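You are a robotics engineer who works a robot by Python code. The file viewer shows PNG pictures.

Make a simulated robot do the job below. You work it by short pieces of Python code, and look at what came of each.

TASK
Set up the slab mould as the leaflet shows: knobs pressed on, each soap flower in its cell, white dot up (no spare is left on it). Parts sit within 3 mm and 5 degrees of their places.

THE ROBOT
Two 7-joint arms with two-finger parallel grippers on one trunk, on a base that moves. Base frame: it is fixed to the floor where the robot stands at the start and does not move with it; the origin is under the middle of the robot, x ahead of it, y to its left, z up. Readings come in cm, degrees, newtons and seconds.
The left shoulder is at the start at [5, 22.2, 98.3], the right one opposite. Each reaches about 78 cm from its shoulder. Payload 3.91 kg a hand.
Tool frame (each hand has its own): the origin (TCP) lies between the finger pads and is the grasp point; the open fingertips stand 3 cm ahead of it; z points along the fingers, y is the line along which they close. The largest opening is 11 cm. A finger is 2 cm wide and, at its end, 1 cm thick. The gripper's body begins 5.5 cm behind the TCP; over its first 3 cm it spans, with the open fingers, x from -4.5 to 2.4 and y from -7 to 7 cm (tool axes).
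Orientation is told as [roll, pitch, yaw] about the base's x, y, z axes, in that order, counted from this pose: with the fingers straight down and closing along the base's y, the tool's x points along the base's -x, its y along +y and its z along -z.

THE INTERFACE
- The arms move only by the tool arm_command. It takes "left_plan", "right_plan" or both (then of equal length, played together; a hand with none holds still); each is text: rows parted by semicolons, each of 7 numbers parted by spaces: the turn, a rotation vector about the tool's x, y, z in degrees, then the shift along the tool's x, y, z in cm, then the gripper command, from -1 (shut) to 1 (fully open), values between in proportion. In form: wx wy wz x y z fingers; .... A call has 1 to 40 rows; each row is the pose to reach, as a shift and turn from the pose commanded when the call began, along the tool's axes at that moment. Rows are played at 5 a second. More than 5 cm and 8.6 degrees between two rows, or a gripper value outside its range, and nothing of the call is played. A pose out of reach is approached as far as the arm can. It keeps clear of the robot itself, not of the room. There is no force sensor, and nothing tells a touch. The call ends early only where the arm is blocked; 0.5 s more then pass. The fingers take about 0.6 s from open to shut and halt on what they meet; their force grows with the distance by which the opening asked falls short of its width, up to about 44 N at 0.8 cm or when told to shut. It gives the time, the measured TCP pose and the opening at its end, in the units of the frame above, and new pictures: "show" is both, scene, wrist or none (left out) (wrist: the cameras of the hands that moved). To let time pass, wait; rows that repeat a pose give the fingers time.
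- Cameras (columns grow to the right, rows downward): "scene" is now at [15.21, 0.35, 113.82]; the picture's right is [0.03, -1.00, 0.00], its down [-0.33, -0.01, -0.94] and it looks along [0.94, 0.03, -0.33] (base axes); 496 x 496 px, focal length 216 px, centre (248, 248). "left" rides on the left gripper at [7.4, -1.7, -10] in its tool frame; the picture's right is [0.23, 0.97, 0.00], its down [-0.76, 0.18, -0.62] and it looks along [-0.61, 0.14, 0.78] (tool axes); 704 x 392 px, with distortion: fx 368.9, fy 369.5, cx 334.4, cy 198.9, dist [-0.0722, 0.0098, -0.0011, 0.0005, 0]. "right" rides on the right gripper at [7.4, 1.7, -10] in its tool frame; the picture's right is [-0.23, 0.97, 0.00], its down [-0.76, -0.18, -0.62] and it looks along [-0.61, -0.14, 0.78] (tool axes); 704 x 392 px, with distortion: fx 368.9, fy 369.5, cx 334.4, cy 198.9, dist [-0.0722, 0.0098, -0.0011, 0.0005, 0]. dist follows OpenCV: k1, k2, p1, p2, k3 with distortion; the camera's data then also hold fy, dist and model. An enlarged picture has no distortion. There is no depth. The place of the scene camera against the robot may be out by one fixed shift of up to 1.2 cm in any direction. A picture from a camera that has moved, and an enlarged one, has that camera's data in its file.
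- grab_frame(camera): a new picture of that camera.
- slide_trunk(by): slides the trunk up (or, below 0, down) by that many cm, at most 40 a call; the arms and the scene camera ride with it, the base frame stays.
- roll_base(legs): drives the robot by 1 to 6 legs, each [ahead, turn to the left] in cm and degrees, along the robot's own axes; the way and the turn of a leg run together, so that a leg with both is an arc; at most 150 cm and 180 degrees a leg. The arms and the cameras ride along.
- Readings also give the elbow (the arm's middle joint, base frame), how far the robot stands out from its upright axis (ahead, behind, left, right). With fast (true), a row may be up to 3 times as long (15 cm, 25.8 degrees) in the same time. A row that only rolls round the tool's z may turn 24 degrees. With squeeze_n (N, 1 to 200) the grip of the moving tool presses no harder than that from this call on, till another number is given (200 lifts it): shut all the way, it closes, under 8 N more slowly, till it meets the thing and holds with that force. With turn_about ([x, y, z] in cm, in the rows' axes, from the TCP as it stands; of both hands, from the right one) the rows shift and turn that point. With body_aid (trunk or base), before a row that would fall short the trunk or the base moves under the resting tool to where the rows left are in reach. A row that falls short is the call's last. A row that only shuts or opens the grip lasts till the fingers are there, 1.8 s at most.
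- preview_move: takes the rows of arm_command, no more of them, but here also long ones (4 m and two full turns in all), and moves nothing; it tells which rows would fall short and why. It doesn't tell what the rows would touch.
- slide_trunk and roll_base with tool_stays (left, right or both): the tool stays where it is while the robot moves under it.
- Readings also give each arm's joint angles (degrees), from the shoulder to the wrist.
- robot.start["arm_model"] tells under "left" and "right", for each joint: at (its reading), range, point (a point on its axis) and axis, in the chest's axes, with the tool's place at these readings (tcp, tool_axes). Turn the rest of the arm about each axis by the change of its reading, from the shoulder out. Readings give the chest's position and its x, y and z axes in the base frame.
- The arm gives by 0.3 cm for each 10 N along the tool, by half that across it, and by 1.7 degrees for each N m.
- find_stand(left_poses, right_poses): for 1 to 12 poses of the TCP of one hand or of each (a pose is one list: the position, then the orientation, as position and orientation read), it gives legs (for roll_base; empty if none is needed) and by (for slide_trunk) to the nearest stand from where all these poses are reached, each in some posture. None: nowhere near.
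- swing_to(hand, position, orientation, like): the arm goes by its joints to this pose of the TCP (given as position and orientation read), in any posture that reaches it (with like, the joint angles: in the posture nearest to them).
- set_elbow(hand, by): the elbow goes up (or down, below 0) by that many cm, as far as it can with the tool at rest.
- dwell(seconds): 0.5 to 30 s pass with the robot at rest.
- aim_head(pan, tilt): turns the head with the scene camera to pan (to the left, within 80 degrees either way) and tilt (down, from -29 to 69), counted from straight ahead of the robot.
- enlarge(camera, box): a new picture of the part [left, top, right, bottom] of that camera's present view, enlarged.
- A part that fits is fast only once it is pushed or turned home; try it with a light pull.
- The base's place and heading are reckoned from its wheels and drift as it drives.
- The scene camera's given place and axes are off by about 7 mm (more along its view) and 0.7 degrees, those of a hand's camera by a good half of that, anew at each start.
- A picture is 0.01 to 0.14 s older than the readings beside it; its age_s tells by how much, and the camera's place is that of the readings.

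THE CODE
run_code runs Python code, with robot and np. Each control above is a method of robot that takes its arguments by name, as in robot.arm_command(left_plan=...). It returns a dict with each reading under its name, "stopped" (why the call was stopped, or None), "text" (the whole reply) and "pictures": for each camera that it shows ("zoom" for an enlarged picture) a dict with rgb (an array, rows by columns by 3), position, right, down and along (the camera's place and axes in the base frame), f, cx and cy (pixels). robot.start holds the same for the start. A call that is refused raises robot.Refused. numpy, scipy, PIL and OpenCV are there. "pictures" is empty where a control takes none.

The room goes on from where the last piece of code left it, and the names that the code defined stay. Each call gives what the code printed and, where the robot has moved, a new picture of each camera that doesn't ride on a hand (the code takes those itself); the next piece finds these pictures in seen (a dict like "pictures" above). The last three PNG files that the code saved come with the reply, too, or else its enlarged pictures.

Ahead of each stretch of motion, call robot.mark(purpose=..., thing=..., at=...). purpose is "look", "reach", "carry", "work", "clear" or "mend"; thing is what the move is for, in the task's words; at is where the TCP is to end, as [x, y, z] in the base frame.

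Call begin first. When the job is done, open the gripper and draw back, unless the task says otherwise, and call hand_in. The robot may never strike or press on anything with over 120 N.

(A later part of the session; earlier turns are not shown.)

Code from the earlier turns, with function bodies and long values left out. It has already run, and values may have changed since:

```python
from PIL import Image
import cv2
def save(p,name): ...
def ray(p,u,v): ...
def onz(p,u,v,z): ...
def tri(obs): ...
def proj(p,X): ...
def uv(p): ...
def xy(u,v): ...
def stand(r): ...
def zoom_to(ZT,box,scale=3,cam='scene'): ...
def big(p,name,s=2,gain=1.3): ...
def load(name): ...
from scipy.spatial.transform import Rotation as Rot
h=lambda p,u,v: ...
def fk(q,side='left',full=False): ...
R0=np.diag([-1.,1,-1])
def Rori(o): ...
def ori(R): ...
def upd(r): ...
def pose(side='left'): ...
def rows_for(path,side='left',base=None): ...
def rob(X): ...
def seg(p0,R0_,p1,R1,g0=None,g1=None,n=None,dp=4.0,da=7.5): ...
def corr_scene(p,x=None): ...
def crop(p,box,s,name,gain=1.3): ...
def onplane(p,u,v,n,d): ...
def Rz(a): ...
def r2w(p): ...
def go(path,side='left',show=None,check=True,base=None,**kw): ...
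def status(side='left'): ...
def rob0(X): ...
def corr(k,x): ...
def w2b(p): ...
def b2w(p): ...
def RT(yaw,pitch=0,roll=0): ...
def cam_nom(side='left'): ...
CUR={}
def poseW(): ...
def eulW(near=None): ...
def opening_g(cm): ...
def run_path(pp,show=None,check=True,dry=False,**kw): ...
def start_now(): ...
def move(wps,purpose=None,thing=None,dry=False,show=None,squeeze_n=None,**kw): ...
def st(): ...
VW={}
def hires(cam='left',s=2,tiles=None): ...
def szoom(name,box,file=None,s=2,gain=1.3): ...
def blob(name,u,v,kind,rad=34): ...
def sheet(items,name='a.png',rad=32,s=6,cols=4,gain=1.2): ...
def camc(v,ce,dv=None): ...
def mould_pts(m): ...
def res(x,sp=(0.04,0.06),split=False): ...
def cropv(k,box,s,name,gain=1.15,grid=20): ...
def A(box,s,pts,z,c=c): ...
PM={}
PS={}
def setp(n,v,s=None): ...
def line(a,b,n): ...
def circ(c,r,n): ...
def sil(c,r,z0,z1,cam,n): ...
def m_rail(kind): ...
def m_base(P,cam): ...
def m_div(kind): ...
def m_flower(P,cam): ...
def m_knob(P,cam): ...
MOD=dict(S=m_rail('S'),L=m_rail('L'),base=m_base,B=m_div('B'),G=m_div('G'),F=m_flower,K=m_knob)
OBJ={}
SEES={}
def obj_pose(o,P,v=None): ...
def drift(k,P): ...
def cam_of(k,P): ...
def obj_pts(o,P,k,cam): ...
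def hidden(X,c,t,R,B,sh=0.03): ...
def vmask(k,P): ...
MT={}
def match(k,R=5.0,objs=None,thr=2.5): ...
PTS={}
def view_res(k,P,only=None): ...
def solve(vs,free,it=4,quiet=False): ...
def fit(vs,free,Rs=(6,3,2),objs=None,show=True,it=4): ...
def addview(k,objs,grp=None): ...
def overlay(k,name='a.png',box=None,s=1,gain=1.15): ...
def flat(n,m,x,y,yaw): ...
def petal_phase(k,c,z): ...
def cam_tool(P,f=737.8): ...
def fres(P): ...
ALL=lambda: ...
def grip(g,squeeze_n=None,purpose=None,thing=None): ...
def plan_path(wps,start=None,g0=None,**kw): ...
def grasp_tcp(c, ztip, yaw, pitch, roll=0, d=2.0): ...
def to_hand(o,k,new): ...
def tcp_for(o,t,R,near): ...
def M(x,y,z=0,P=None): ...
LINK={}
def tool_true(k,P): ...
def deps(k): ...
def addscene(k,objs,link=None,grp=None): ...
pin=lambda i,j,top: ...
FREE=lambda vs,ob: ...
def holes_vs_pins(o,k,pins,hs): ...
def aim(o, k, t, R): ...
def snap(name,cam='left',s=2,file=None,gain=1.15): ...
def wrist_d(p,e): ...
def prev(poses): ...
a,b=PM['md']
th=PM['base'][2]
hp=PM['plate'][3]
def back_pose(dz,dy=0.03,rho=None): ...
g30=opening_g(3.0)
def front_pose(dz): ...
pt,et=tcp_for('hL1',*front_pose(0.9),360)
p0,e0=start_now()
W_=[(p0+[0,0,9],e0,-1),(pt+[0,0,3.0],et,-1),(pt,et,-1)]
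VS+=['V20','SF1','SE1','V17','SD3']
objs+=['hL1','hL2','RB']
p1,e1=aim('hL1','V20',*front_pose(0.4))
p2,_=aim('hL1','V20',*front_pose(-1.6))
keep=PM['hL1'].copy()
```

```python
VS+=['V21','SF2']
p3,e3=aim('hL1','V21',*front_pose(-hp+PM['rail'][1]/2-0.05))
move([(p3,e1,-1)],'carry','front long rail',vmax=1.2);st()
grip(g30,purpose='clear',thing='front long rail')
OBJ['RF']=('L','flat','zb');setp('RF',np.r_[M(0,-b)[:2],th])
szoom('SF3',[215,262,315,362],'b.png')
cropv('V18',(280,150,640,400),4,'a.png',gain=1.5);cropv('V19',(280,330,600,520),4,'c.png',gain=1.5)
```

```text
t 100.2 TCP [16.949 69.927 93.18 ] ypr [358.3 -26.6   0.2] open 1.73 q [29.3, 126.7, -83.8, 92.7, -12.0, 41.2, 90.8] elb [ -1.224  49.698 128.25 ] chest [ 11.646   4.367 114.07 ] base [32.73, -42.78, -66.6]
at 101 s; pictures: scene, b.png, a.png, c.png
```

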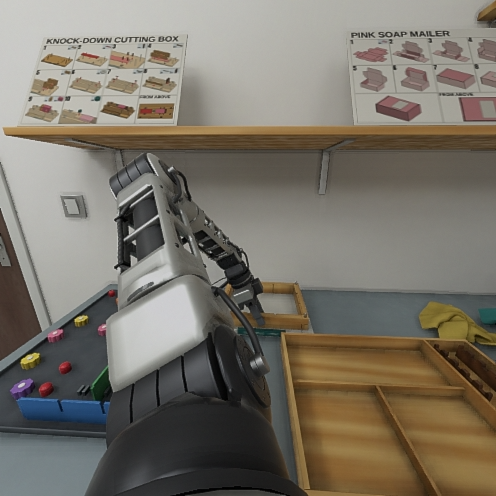

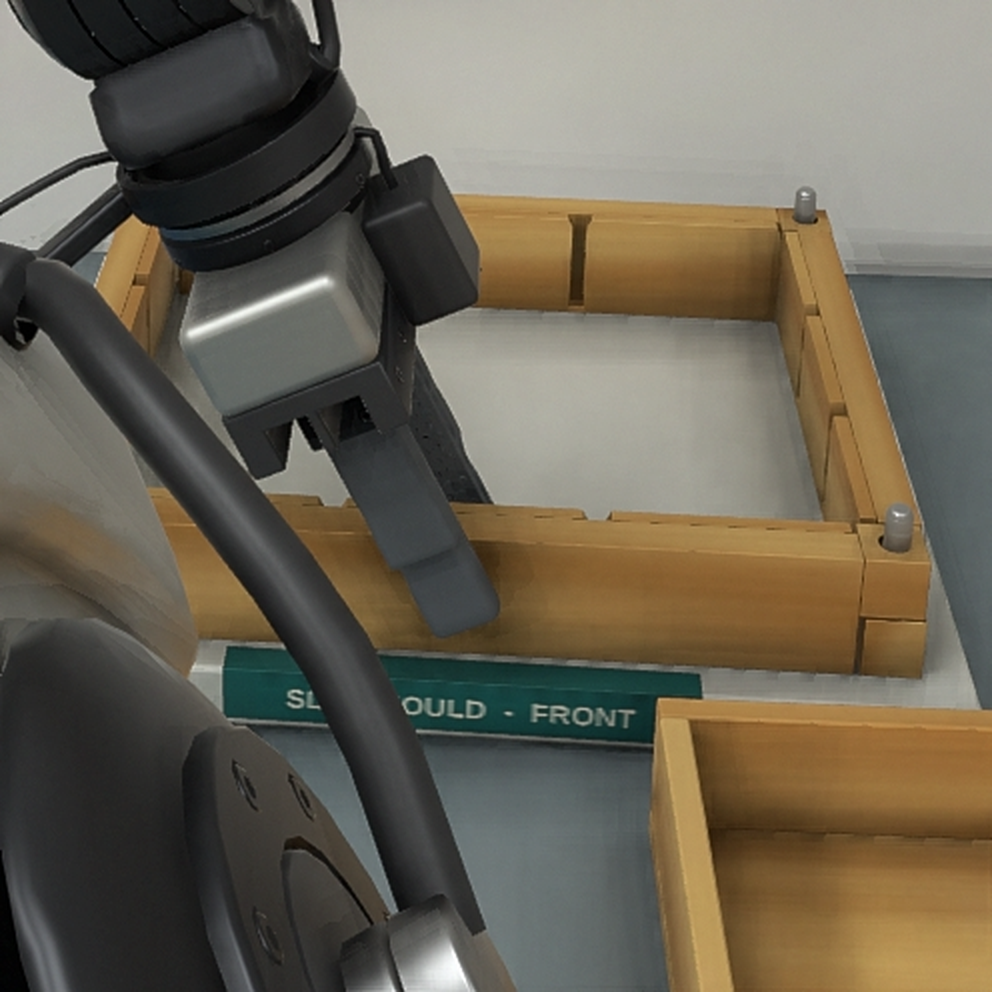

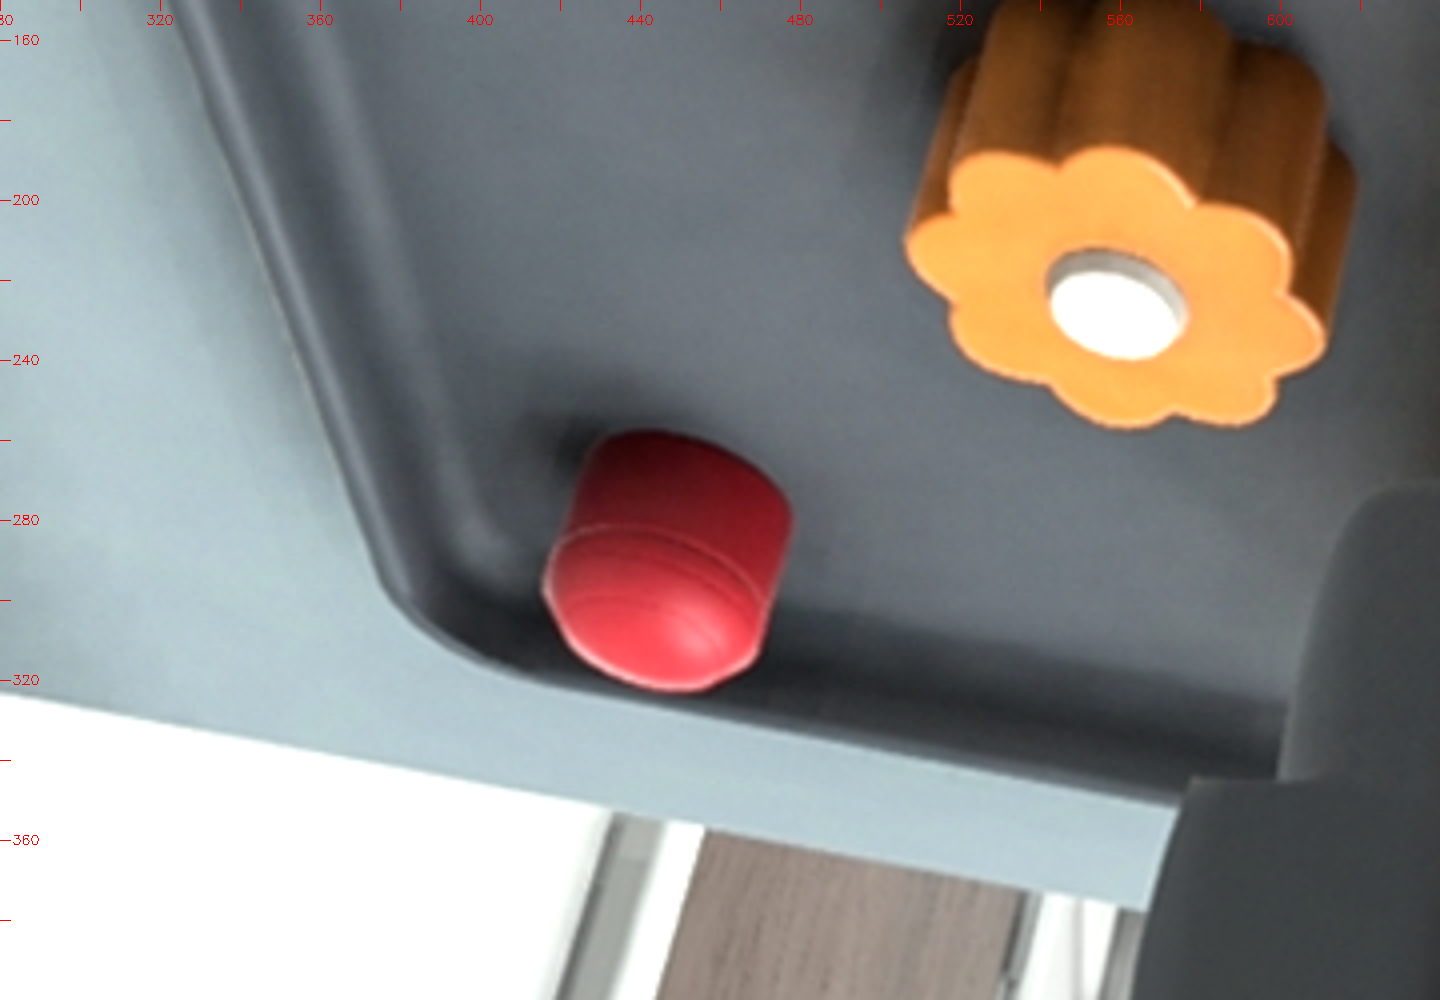

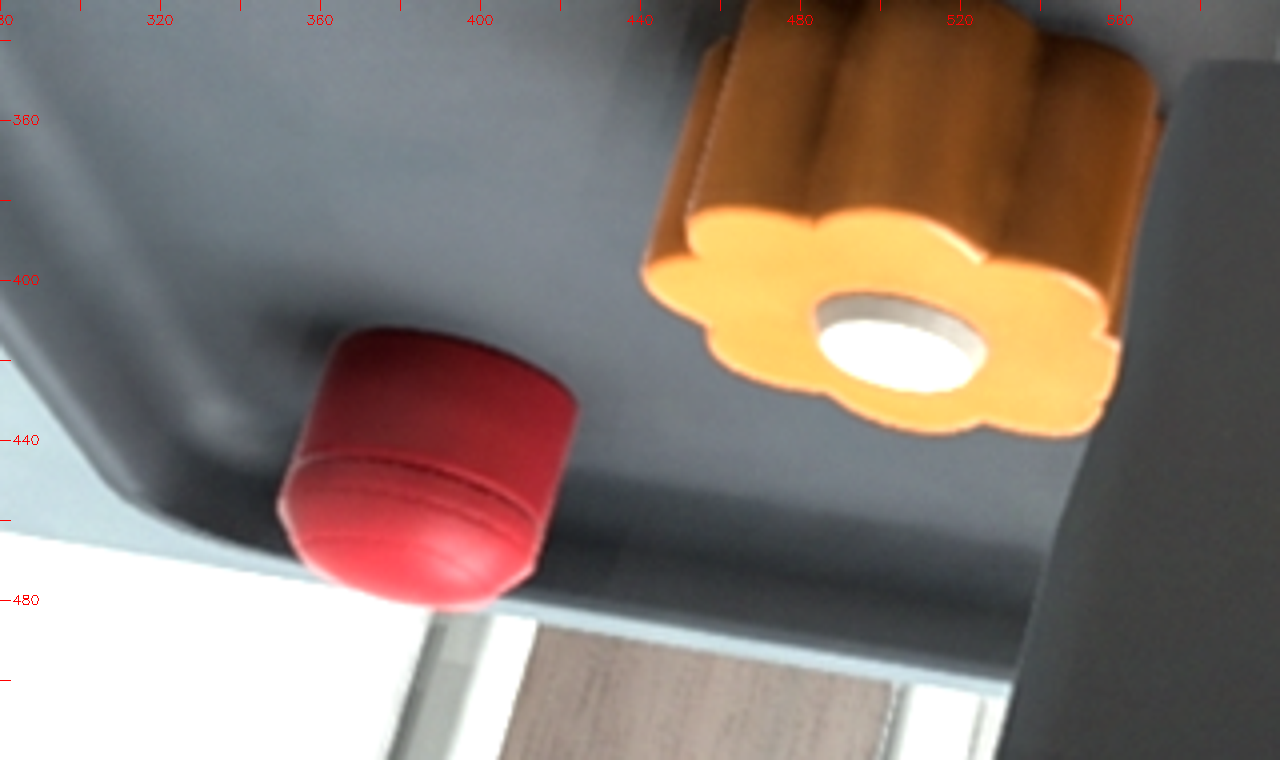

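```python
def m_knob(P,cam):
    r,h1,r2,h2,H=P['knob'];c0=np.array([0,0,H/2]);d=cam-c0;D=np.linalg.norm(d);d/=D
    e1=np.cross([0,0,1.],d);e1/=np.linalg.norm(e1);e2=np.cross(d,e1)
    rs=np.array([r,r,r2,r2*0.7,r2*0.35]);zs=np.array([0,h1,h2,H-(H-h2)*0.49,H-(H-h2)*0.12]);X=[];T=[]
    for ps in (np.arange(36)+0.5)/36*2*np.pi:
        n=np.cos(ps)*e1+np.sin(ps)*e2;n=n+d*(1.15/D);nh=np.linalg.norm(n[:2]);j=np.argmax(rs*nh+zs*n[2])
        X.append([rs[j]*n[0]/nh,rs[j]*n[1]/nh,zs[j]]);T.append(-np.sin(ps)*e1+np.cos(ps)*e2)
    return [(np.array(X),np.array(T))]+sil(np.zeros(3),r,0.15,h1-0.1,cam,4),[([-.55,-.55,0.15],[.55,.55,h1])]
MOD['K']=m_knob;setp('knob',[1.02,1.6,0.82,1.9,2.15],[.1,.2,.15,.2,.2])
for key in list(MT):
    if OBJ[key[1]][0]=='K': del MT[key]
SEES['V10'].append('K2');SEES['V19'].append('K3');SEES['V9']=list(dict.fromkeys(SEES['V9']))
kv=[k for k in VS if any(o in SEES[k] for o in('K1','K2','K3','K4'))];print(kv)
fit(kv,['knob','K1','K2','K3','K4'],Rs=(5,3,2),objs=['K1','K2','K3','K4'])
ims=[overlay('V10',None,(990,10,1200,200),2),overlay('V14',None,(100,160,310,350),2),overlay('V19',None,(1050,10,1260,200),2)]
Image.fromarray(np.hstack(ims)).save('a.png')
c18,c19=cam_of('V18',PM),cam_of('V19',PM)
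for z in(87.2,87.4,87.6):
    print(z,'left rim',onz(c18,280+900/4,150+752/4,z),onz(c19,280+800/4,330+655/4,z),'back rim',onz(c18,280+305/4,150+360/4,z),onz(c19,280+60/4,330+400/4,z))
print('floor edge',onz(c18,280+900/4,150+625/4,86.57),onz(c18,280+425/4,150+300/4,86.57))
```

```text
['V4', 'V5', 'V9', 'V10', 'V13', 'V14', 'V18', 'V19']
knob [1.026 1.56  0.809 1.843 1.999] +- [0.002 0.01  0.027 0.027 0.094]
K1 [-27.735  47.913   0.   ] +- [0.013 0.018 0.01 ]
K2 [-28.343  53.408   0.   ] +- [0.004 0.004 0.01 ]
K3 [-20.125  73.23    0.   ] +- [0.004 0.004 0.01 ]
K4 [-39.519  87.311  -0.   ] +- [0.02  0.009 0.01 ]
V10 S2:80/0.39 G1:46/0.15 L2:27/0.29 pink1:54/0.45 yellow1:3/0.39 K2:42/0.42
V14 L2:50/0.29 L1:47/0.69 B2:31/0.54 orange2:48/0.41 K3:44/0.34 RL:47/0.76
V19 L1:45/1.28 orange1:31/0.33 pink1:8/0.59 pink2:54/0.39 orange3:33/0.42 K4:41/0.59 K3:31/0.26
87.2 left rim [-42.767  85.21   87.2  ] [-43.548  84.519  87.2  ] back rim [-37.631  90.505  87.2  ] [-39.885  90.594  87.2  ]
87.4 left rim [-42.419  85.147  87.4  ] [-42.937  84.42   87.4  ] back rim [-37.344  90.38   87.4  ] [-39.35  90.37  87.4 ]
87.6 left rim [-42.072  85.084  87.6  ] [-42.326  84.322  87.6  ] back rim [-37.057  90.255  87.6  ] [-38.815  90.146  87.6  ]
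floor edge [-41.156  85.263  86.57 ] [-37.18   89.496  86.57 ]
at 101 s; pictures: a.png
```

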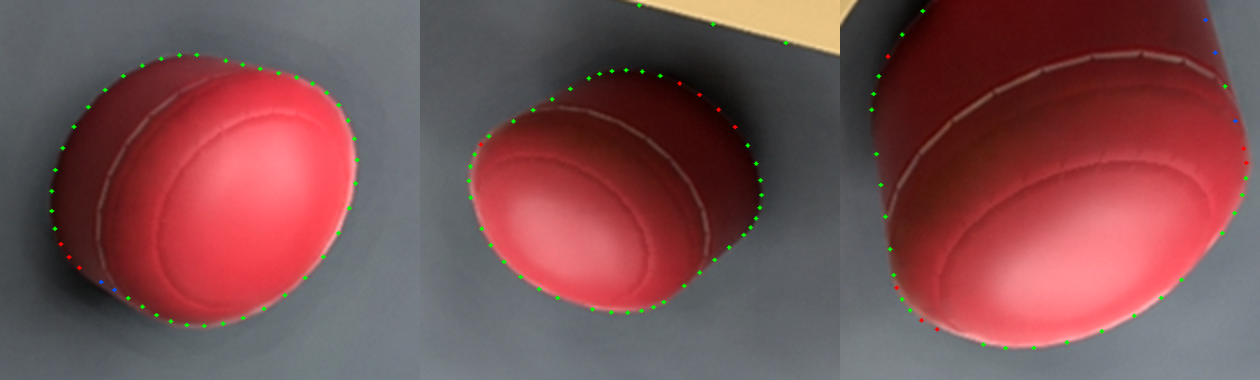

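```python
zt=PM['zt'][0]
def knob_grasp(n,yaw,pitch,low=0.25,d=2.35):
    return grasp_tcp(PM[n][:2],zt+low+np.sin(np.radians(abs(pitch))),yaw,pitch,d=d)
def cmd_off(k): return tool_true(k,PM)[0]-VW[k]['cmd'][0]
p0,e0=start_now();ek=(290,22,0);pg=knob_grasp('K3',290,22)
W_=[(p0+[-1.5,0,6.5],e0,g30),(pg+[0,0,10.5],ek,g30),(pg+[0,0,5],ek,g30)]
print(move(W_+[(pg,ek,g30)],dry=True))
move(W_,'reach','first knob');st()
snap('K3a');addview('K3a',['K3','orange1','orange2','pink2','G1','orange3']);fit(['K3a'],['dvK3a'],Rs=(8,4,2));overlay('K3a','a.png');print(cmd_off('K3a'))
szoom('SG1',[215,262,315,362]);addscene('SG1',['RB','RL','RR','RF','base']);VW['SG1']['mask']=VW['SE1']['mask'];fit(['SG1'],['RF','dvSG1'],Rs=(3,2));overlay('SG1','b.png',s=2);print(M(0,-b))
```

```text
(16, 'every row is in reach')
t 104.2 TCP [-19.867  72.301  94.95 ] ypr [290.1  22.2   0.2] open 3.0 q [52.4, 143.8, -117.1, 77.5, -45.3, 34.1, 10.5] elb [-10.477  41.632 127.21 ] chest [ 11.624   4.361 114.06 ] base [32.73, -42.78, -66.6]
dvK3a [ 0.018  0.183 -0.085  0.012 -0.001 -0.038] +- [0.01  0.011 0.017 0.066 0.067 0.043]
K3a K3:33/0.67 orange1:51/0.61 pink2:54/0.45
[ 0.025 -0.085 -0.046]
RF [17.924 69.964 -1.944] +- [0.032 0.033 0.182]
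dvSG1 [ 0.011  0.076 -0.049 -0.004 -0.003 -0.007] +- [0.047 0.041 0.046 0.035 0.043 0.035]
SG1 RB:161/0.17 RL:101/0.50 RR:124/0.18 RF:110/0.32 base:52/0.14
[17.933 69.973 88.258]
at 104 s; pictures: scene, a.png, b.png
```

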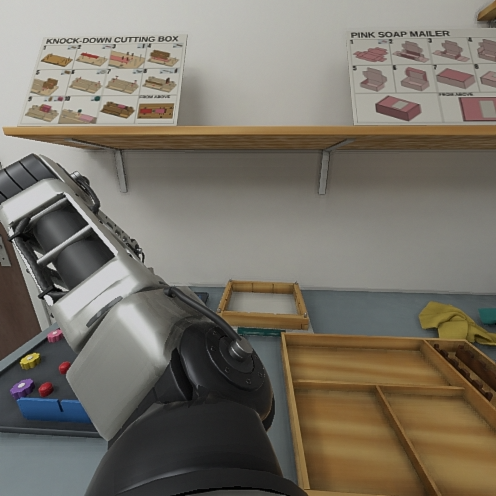

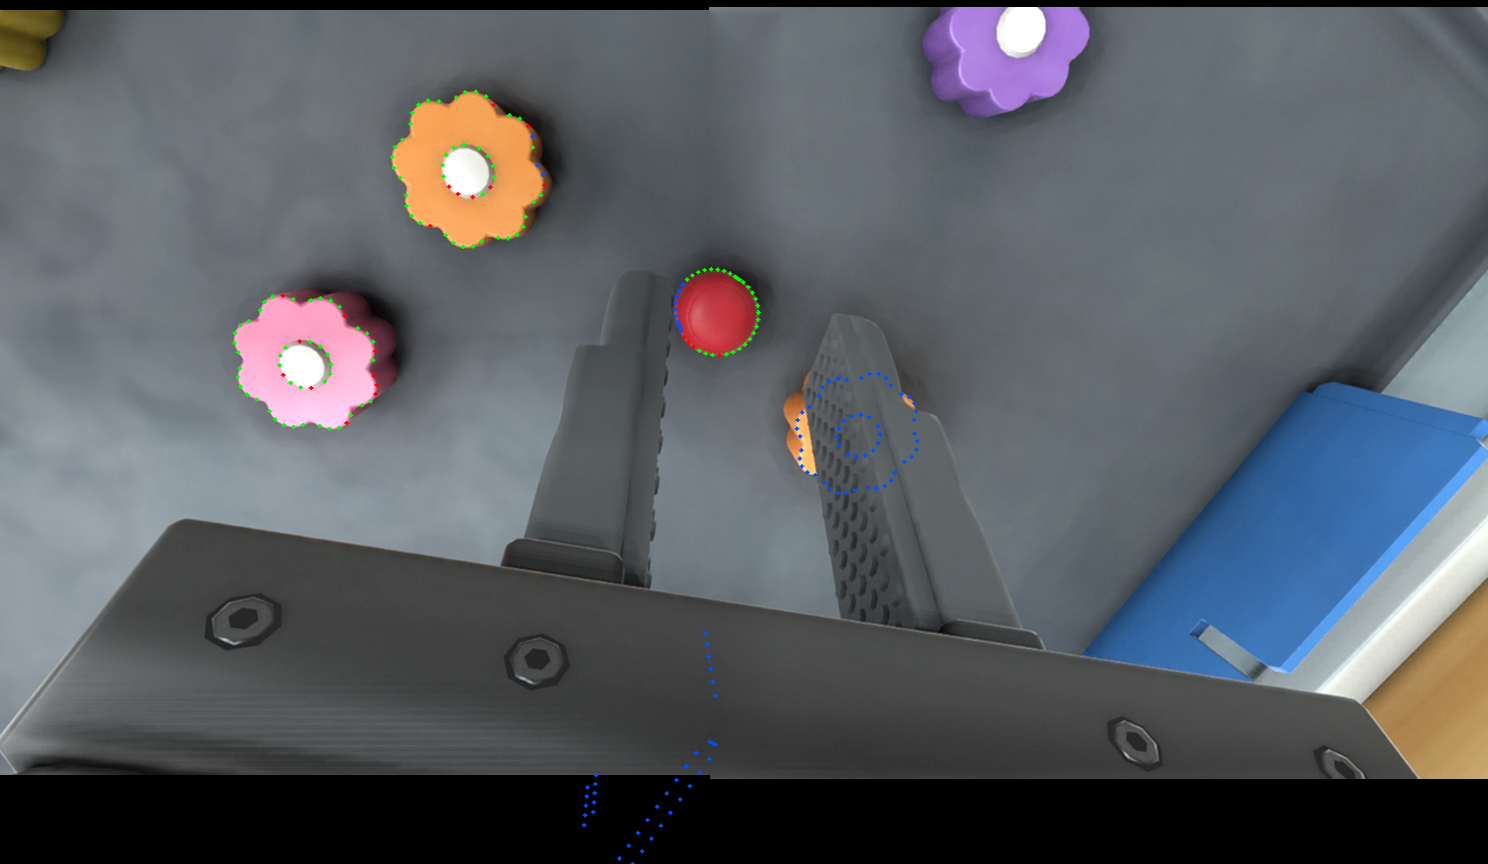

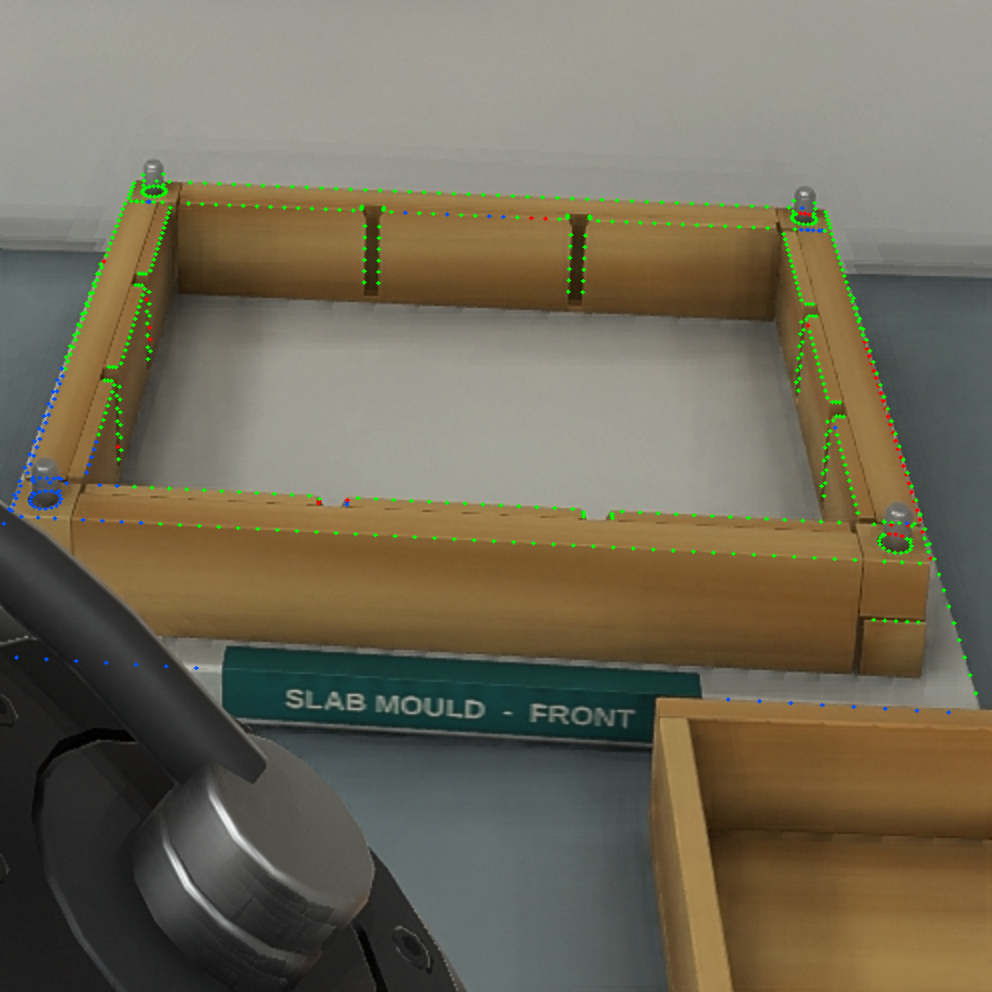

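```python
VS+=['K3a','SG1'];objs+=['RF']
def rebase(d): CUR['cmd']=(CUR['cmd'][0]+np.array(d),CUR['cmd'][1])
rebase([0.02,-0.08,-0.05])
def hand_from(o,p,e,new,sig):
    t,R=obj_pose(o,PM);tR=RT(*e)@R0
    if OBJ[o][0]=='K': R=Rz(e[0])
    OBJ[new]=(OBJ[o][0],'hand',None);q=np.r_[tR.T@(t-p),Rot.from_matrix(tR.T@R).as_euler('xyz',degrees=True)];q[1]=0;setp(new,q,sig)
def pinpos(i,j,z): a,b=PM['md'];return M(i*a,j*b,z)
ztop=PM['rail'][1]
move([(pg,ek,g30)],'reach','first knob',vmax=2.5)
hand_from('K3',pg,ek,'hK3',[.1,.04,.1,.3,1.0,.01])
grip(-1,squeeze_n=40);st()
yk=253;pt,et=tcp_for('hK3',pinpos(1,1,hp+0.6),Rz(yk),yk);print(pt,et,wrist_d(pt,et))
W_=[(pg+[0,0,8.5],ek,-1),(pt+[-0.5,-1.5,2.0],et,-1),(pt,et,-1)]
move(W_,'carry','knob for the back right pin',blend=2);st()
snap('K3b');addview('K3b',['hK3','RB','RR','base']);fit(['K3b'],['dvK3b','hK3'],Rs=(8,4,2));overlay('K3b','a.png');print(cmd_off('K3b'))
szoom('SH1',[255,245,338,328]);addscene('SH1',['hK3','RB','RR','RF','base'],'K3b');overlay('SH1','b.png',s=2);
```

```text
t 106.0 TCP [-19.708  72.332  89.99 ] ypr [290.1  22.1   0.2] open 1.95 q [57.3, 139.2, -123.7, 75.7, -46.1, 28.6, 11.4] elb [-11.012  43.344 124.95 ] chest [ 11.624   4.361 114.06 ] base [32.73, -42.78, -66.6]
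[30.974 89.231 97.5  ] [253.  22.   0.] 57.910838746625735
t 110.0 TCP [30.98  89.272 97.48 ] ypr [253.2  22.    0. ] open 1.95 q [-61.7, 114.5, 12.0, 26.4, -41.7, 58.7, 10.1] elb [ 17.504  56.153 118.2  ] chest [ 11.613   4.353 114.11 ] base [32.73, -42.78, -66.6]
dvK3b [ 0.041 -0.025 -0.101 -0.108  0.003 -0.002] +- [0.01  0.011 0.019 0.063 0.064 0.039]
hK3 [  0.534  -0.004  -3.564   0.047 -21.927   0.   ] +- [0.029 0.02  0.055 0.293 0.559 0.01 ]
K3b hK3:18/0.37 RB:31/1.35 RR:16/0.29 base:23/0.38
[-0.013 -0.024 -0.063]
SH1
at 110 s; pictures: scene, a.png, b.png
```

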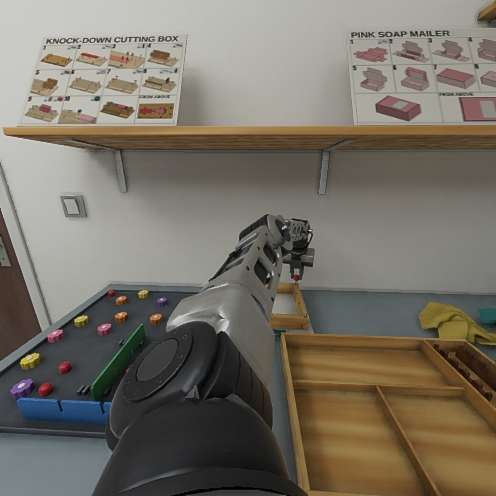

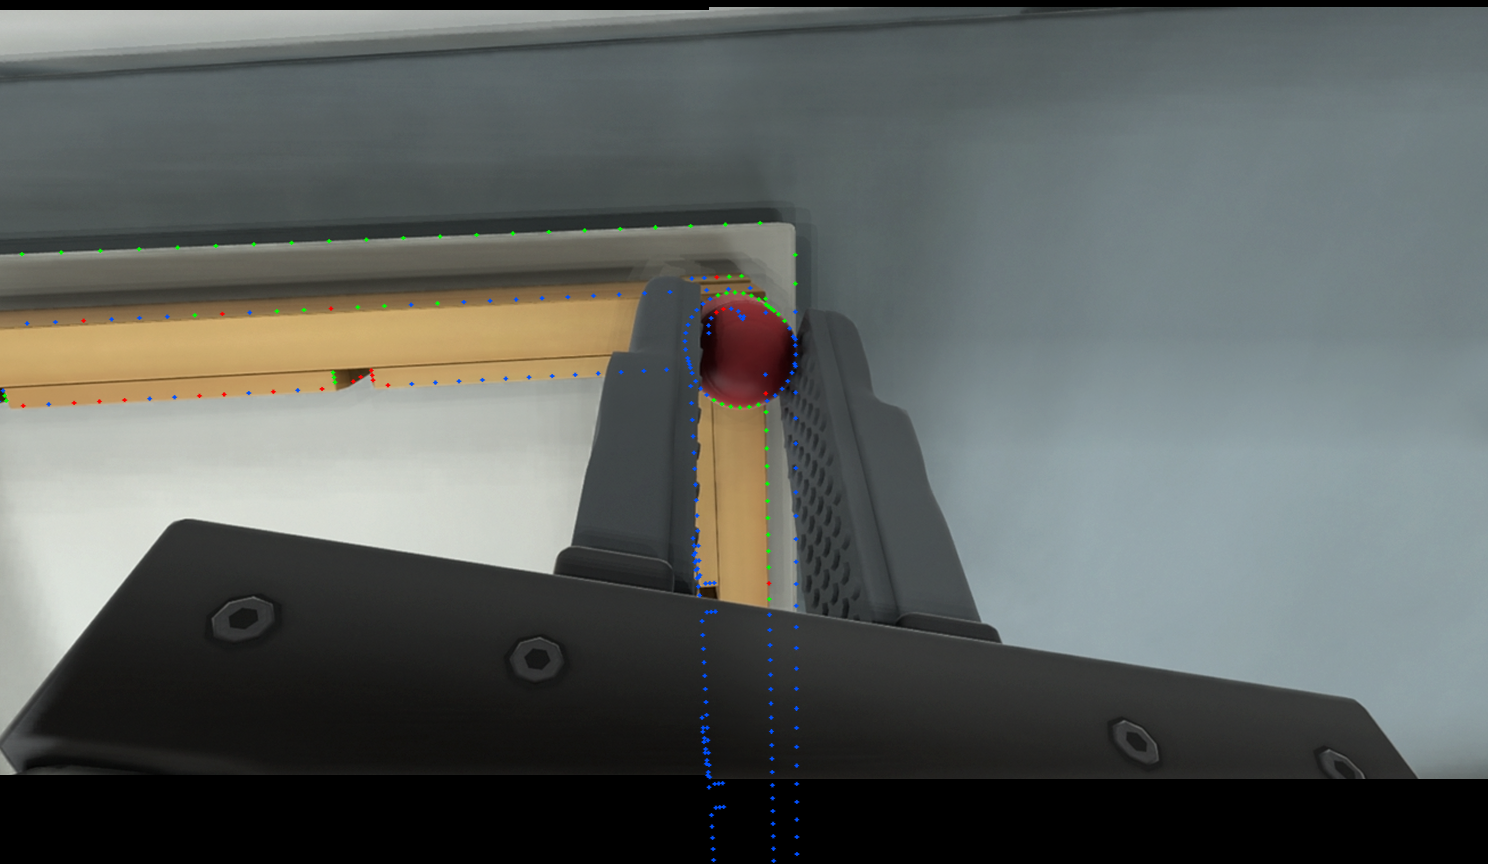

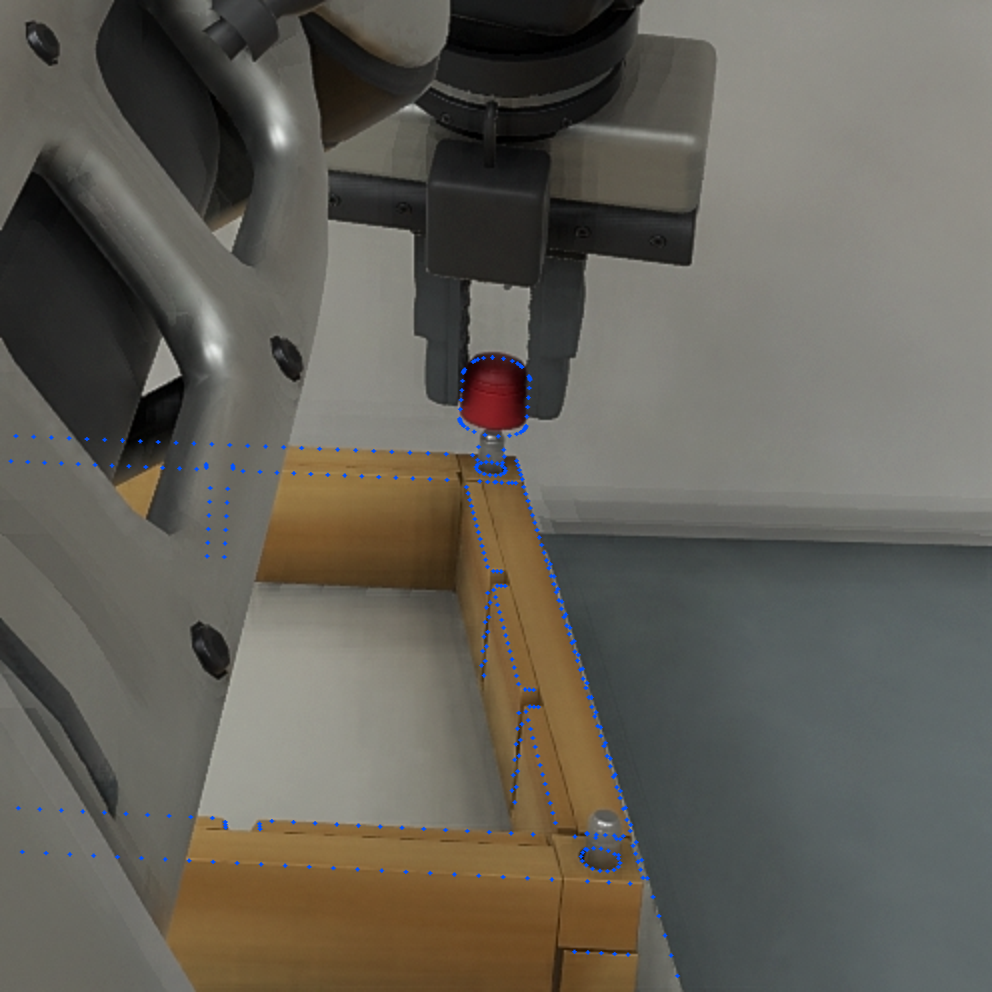

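```python
VW['SH1']['mask']=[np.array([(0,0),(440,0),(330,300),(170,950),(200,992),(0,992)])/2]
PS['hK3'][1][:]=[.3,.05,.3,1,15,.01]
def vmask(k,P):
    v=VW[k];m=v['valid'].astype(np.uint8).copy() if 'valid' in v else (v['rgb'].sum(2)>0).astype(np.uint8)
    c=cam_of(k,P)
    if v['cam']=='left':
        s=v['f']/737.8
        cv2.fillPoly(m,[np.int32(np.array([(-10,745),(173,514),(1360,696),(1500,864),(-10,864)])*s)],0);tp,tR=tool_true(k,P)
    elif k in LINK: tp,tR=tool_true(k,P)
    else:
        tp,tR=v['tcp'];Rd,td=drift(k,P);tp=Rd@tp+td;tR=Rd@tR
    o=v['st']['left_opening']/2
    for sg in(-1,1):
        for z0,z1,th_ in((0,2.9,1.15),(-6,0.9,1.65)):
            Q=np.array([[x,sg*y,z] for x in(-1.0,1.0) for y in(o+0.02,o+th_) for z in(z0,z1)])@tR.T+tp
            if ((Q-c['position'])@c['along']).min()>0.5: cv2.fillConvexPoly(m,cv2.convexHull(np.int32(proj(c,Q))),0)
    for poly in v.get('mask',[]): cv2.fillPoly(m,[np.int32(poly)],0)
    return cv2.erode(m,np.ones((5,5) if v['cam']=='left' else (3,3),np.uint8),borderValue=0)
C=fit(['K3b','SH1'],['dvK3b','dvSH1','hK3','RB'],Rs=(5,3,2))
t_,R_=obj_pose('hK3',PM,'K3b');print('knob-pin',t_-pinpos(1,1,hp),'axis',R_[:,2])
Image.fromarray(np.hstack([overlay('SH1',None,(210,160,290,250),7,1.6),overlay('K3b',None,(660,260,840,470),3,1.4)])).save('a.png')
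```

```text
dvK3b [ 0.035 -0.041 -0.044 -0.028  0.02   0.025] +- [0.011 0.012 0.026 0.068 0.062 0.037]
dvSH1 [ 0.026  0.058  0.029 -0.072 -0.008  0.032] +- [0.045 0.046 0.051 0.034 0.051 0.035]
hK3 [  0.499  -0.006  -3.494   0.339 -22.566   0.   ] +- [0.015 0.017 0.028 0.78  0.426 0.01 ]
RB [ 18.696  90.395 177.807] +- [0.018 0.011 0.082]
knob-pin [-0.04  -0.074  0.572] axis [-0.002  0.013  1.   ]
SH1 hK3:23/0.50 RB:44/0.49 RR:117/0.42 RF:58/0.52 base:35/0.06
K3b hK3:22/0.28 RB:61/0.52 RR:18/0.31 base:25/0.08
at 110 s; pictures: a.png
```

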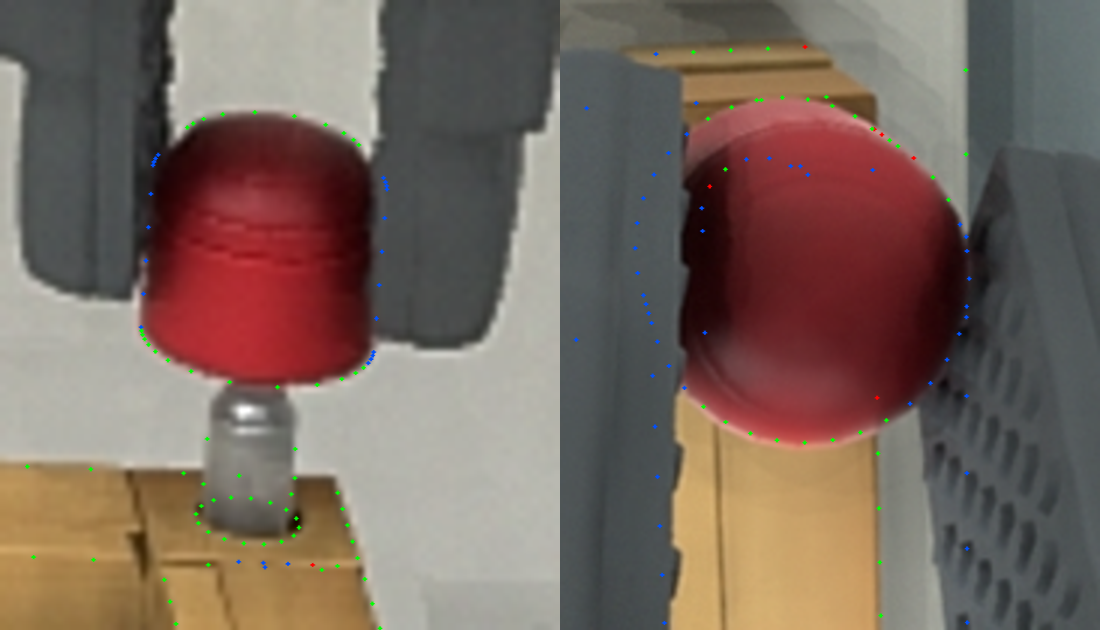

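```python
VS+=['K3b','SH1'];objs+=['hK3']
def aim_pt(o,k,t):
    tc,Rc=obj_pose(o,PM,k);p0,e0=VW[k]['cmd'];return p0+(np.array(t)-tc),e0
p1,e1=aim_pt('hK3','K3b',pinpos(1,1,hp+0.25)+[0,-0.03,0]);ps,_=aim_pt('hK3','K3b',pinpos(1,1,ztop)+[0,-0.03,0])
move([(p1,e1,-1),(ps-[0,0,0.5],e1,-1)],'work','knob on the back right pin',vmax=0.5,blend=0.1);st();print('seat',ps)
snap('K3c');szoom('SH2',[255,245,338,328])
def knob_check(k,s,o,others,mask=None):
    o2=o+k;OBJ[o2]=OBJ[o];setp(o2,PM[o],[.3,.05,.4,1,8,.01]);addview(k,[o2]+others)
    vs=[k]
    if s: addscene(s,[o2]+others+['RF'],k);VW[s]['mask']=mask or [];vs.append(s)
    fit(vs,['dv'+v for v in vs]+[o2],Rs=(8,4,2),show=False);t_,R_=obj_pose(o2,PM,k)
    print('in hand',PM[o2],'was',PM[o]);print('knob at',t_,'above rail',t_[2]-PM['zb'][0]-ztop,'axis',R_[:,2],'tool-cmd',cmd_off(k));return o2
knob_check('K3c','SH2','hK3',['RB','RR','base'],VW['SH1']['mask'])
Image.fromarray(np.hstack([overlay('SH2',None,(210,180,290,270),7,1.6),overlay('K3c',None,(660,260,840,470),3,1.4)])).save('a.png')
```

```text
t 111.6 TCP [31.071 89.214 95.77 ] ypr [253.3  22.1   0.2] open 1.95 q [-66.9, 114.4, 14.0, 25.4, -38.9, 56.7, 9.3] elb [ 17.739  56.21  117.25 ] chest [ 11.602   4.243 114.28 ] base [32.73, -42.78, -66.6]
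seat [31.014 89.275 95.709]
in hand [  0.492   0.002  -3.518   0.592 -22.09    0.   ] was [  0.499  -0.006  -3.494   0.339 -22.566   0.   ]
knob at [31.234 90.02  92.305] above rail 0.030187498254605316 axis [-0.014  0.003  1.   ] tool-cmd [-0.045 -0.084  0.54 ]
SH2 hK3K3c:25/0.46 RB:23/0.69 RR:119/0.49 base:31/0.05 RF:58/0.55
K3c hK3K3c:22/0.25 RB:53/0.74 RR:14/0.30 base:22/0.05
at 112 s; pictures: scene, a.png
```

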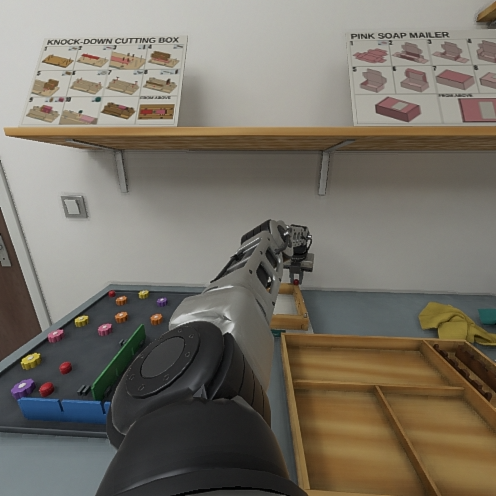

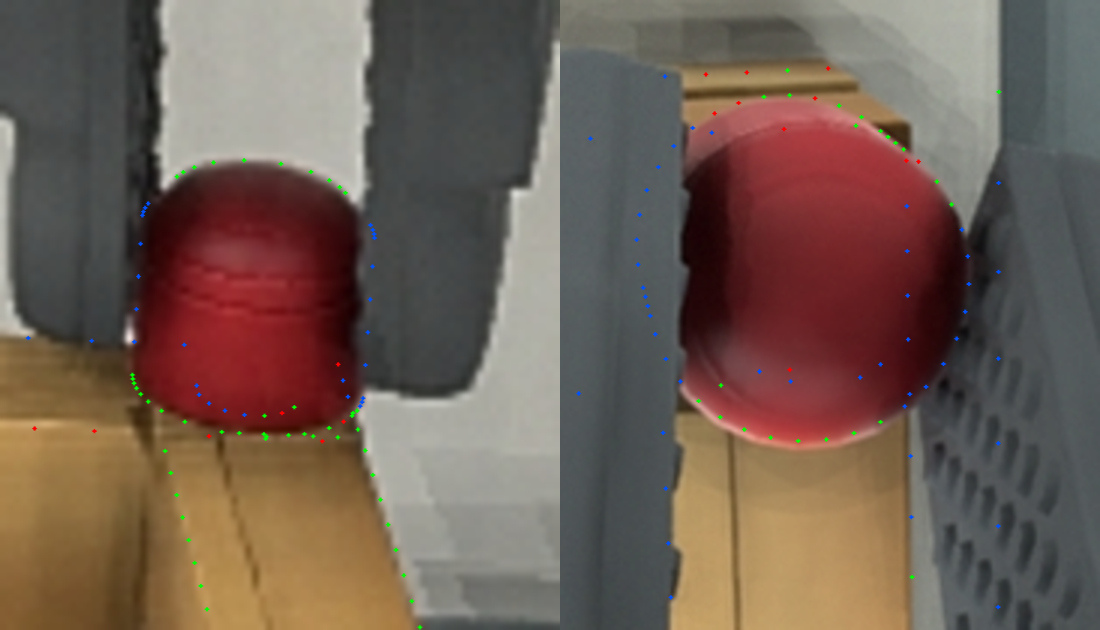

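```python
robot.mark(purpose='work',thing='knob on the back right pin: light pull',at=[round(float(v),2) for v in w2b(ps+[0,0,0.8])])
move([(ps,e1,-1)],vmax=0.5)
move([(ps+[0,0,0.05],e1,-1),(ps+[0,0,0.8],e1,-1)],vmax=0.25,squeeze_n=2,blend=0.01);st()
snap('K3d');szoom('SH3',[255,245,338,328])
OBJ['NBR']=('K','free',None);setp('NBR',np.r_[pinpos(1,1,ztop),0,0,0],[.1,.1,.5,1,1,.01])
addview('K3d',['NBR','RB','RR','base']);addscene('SH3',['NBR','RB','RR','base','RF'],'K3d');VW['SH3']['mask']=VW['SH1']['mask']
Image.fromarray(np.hstack([overlay('SH3',None,(210,180,290,270),7,1.6),overlay('K3d',None,(660,240,840,450),3,1.4)])).save('a.png')
```

```text
t 113.6 TCP [30.887 89.372 96.71 ] ypr [253.   21.9  -0.1] open 2.08 q [-65.5, 114.8, 13.3, 24.6, -39.4, 58.3, 9.0] elb [ 18.17  56.33 117.61] chest [ 11.6     4.396 114.12 ] base [32.73, -42.78, -66.6]
SH3 
K3d
at 114 s; pictures: scene, a.png
```

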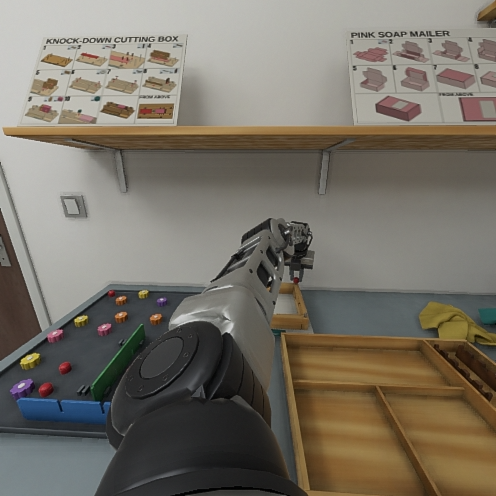

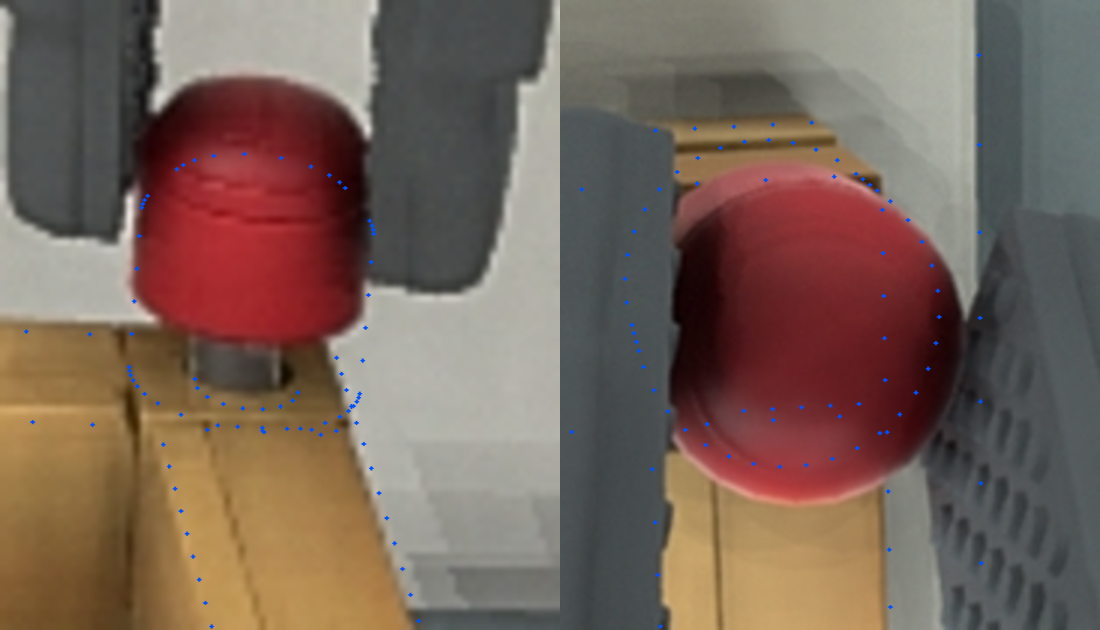

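```python
robot.mark(purpose='mend',thing='knob on the back right pin',at=[round(float(v),2) for v in w2b(ps+[0,0,1.8])])
grip(-1,squeeze_n=200)
move([(ps+[0,0,1.8],e1,-1)],vmax=0.8);st()
snap('K3e');szoom('SH4',[255,245,338,328])
o2=knob_check('K3e','SH4','hK3',['RB','RR','base'],VW['SH1']['mask'])
print(obj_pose(o2,PM,'K3e')[0]-pinpos(1,1,hp))
Image.fromarray(np.hstack([overlay('SH4',None,(210,160,290,250),7,1.6),overlay('K3e',None,(660,260,840,470),3,1.4)])).save('a.png')
```

```text
t 115.2 TCP [31.062 89.379 97.61 ] ypr [253.2  22.    0.2] open 1.96 q [-62.7, 114.7, 12.2, 25.3, -40.4, 59.0, 9.3] elb [ 17.891  56.048 118.   ] chest [ 11.61    4.394 114.12 ] base [32.73, -42.78, -66.6]
in hand [  0.618  -0.019  -3.647   0.167 -23.753   0.   ] was [  0.499  -0.006  -3.494   0.339 -22.566   0.   ]
knob at [31.288 90.015 93.974] above rail 1.6991834370277417 axis [0.002 0.032 1.   ] tool-cmd [ 0.046 -0.02   0.079]
[ 0.056 -0.058  0.48 ]
SH4 hK3K3e:28/0.54 RB:43/0.34 RR:116/0.54 base:35/0.26 RF:60/0.45
K3e hK3K3e:22/0.30 RB:54/0.68 RR:17/0.55 base:24/0.58
at 115 s; pictures: scene, a.png
```

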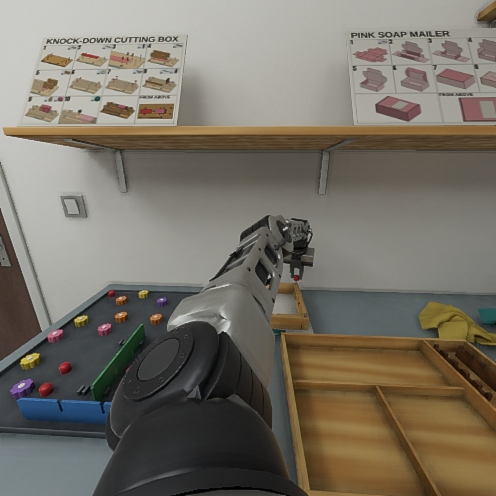

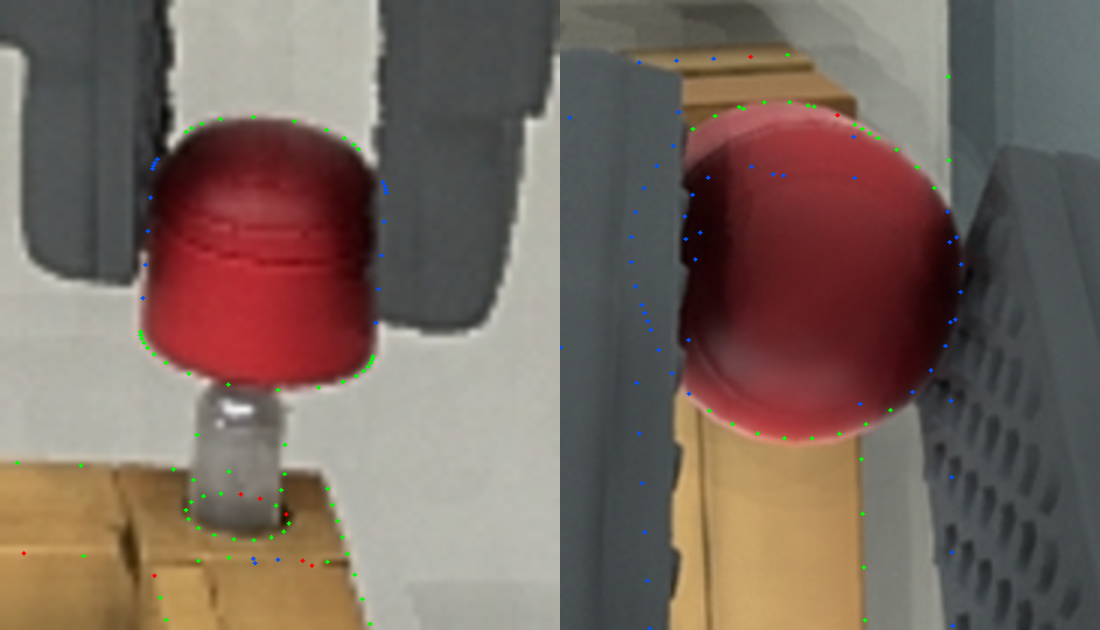

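```python
ph,e1=aim(o2,'K3e',pinpos(1,1,hp+0.2)+[-0.02,-0.03,0],Rz(253));ps,_=aim(o2,'K3e',pinpos(1,1,ztop)+[-0.02,-0.03,0],Rz(253));print(e1,wrist_d(ps,e1))
r=move([(ph,e1,-1),(ps-[0,0,1.05],e1,-1)],'mend','knob on the back right pin',vmax=0.5,blend=0.1);st();print('seat',ps)
snap('K3f');szoom('SH5',[255,245,338,328])
o3=knob_check('K3f','SH5',o2,['RB','RR','base'],VW['SH1']['mask'])
Image.fromarray(np.hstack([overlay('SH5',None,(210,180,290,270),7,1.6),overlay('K3f',None,(660,260,840,470),3,1.4)])).save('a.png')
```

```text
[252.759  23.762  -0.455] 57.290814196417884
t 116.8 TCP [30.882 89.189 95.87 ] ypr [252.9  24.4  -0.6] open 1.96 q [-60.2, 113.3, 9.3, 31.9, -43.4, 52.1, 12.9] elb [ 17.096  56.466 118.19 ] chest [ 11.549   3.968 114.2  ] base [32.73, -42.78, -66.6]
seat [30.929 89.19  95.783]
in hand [  0.639  -0.     -3.673   0.403 -24.284   0.   ] was [  0.618  -0.019  -3.647   0.167 -23.753   0.   ]
knob at [31.219 90.039 92.284] above rail 0.008880483547216045 axis [ 0.001 -0.005  1.   ] tool-cmd [ 0.046 -0.065  1.156]
SH5 hK3K3eK3f:28/0.55 RB:31/0.93 RR:122/0.54 base:31/0.22 RF:59/0.43
K3f hK3K3eK3f:23/0.27 RB:52/0.82 RR:14/0.18 base:22/0.21
at 117 s; pictures: scene, a.png
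```

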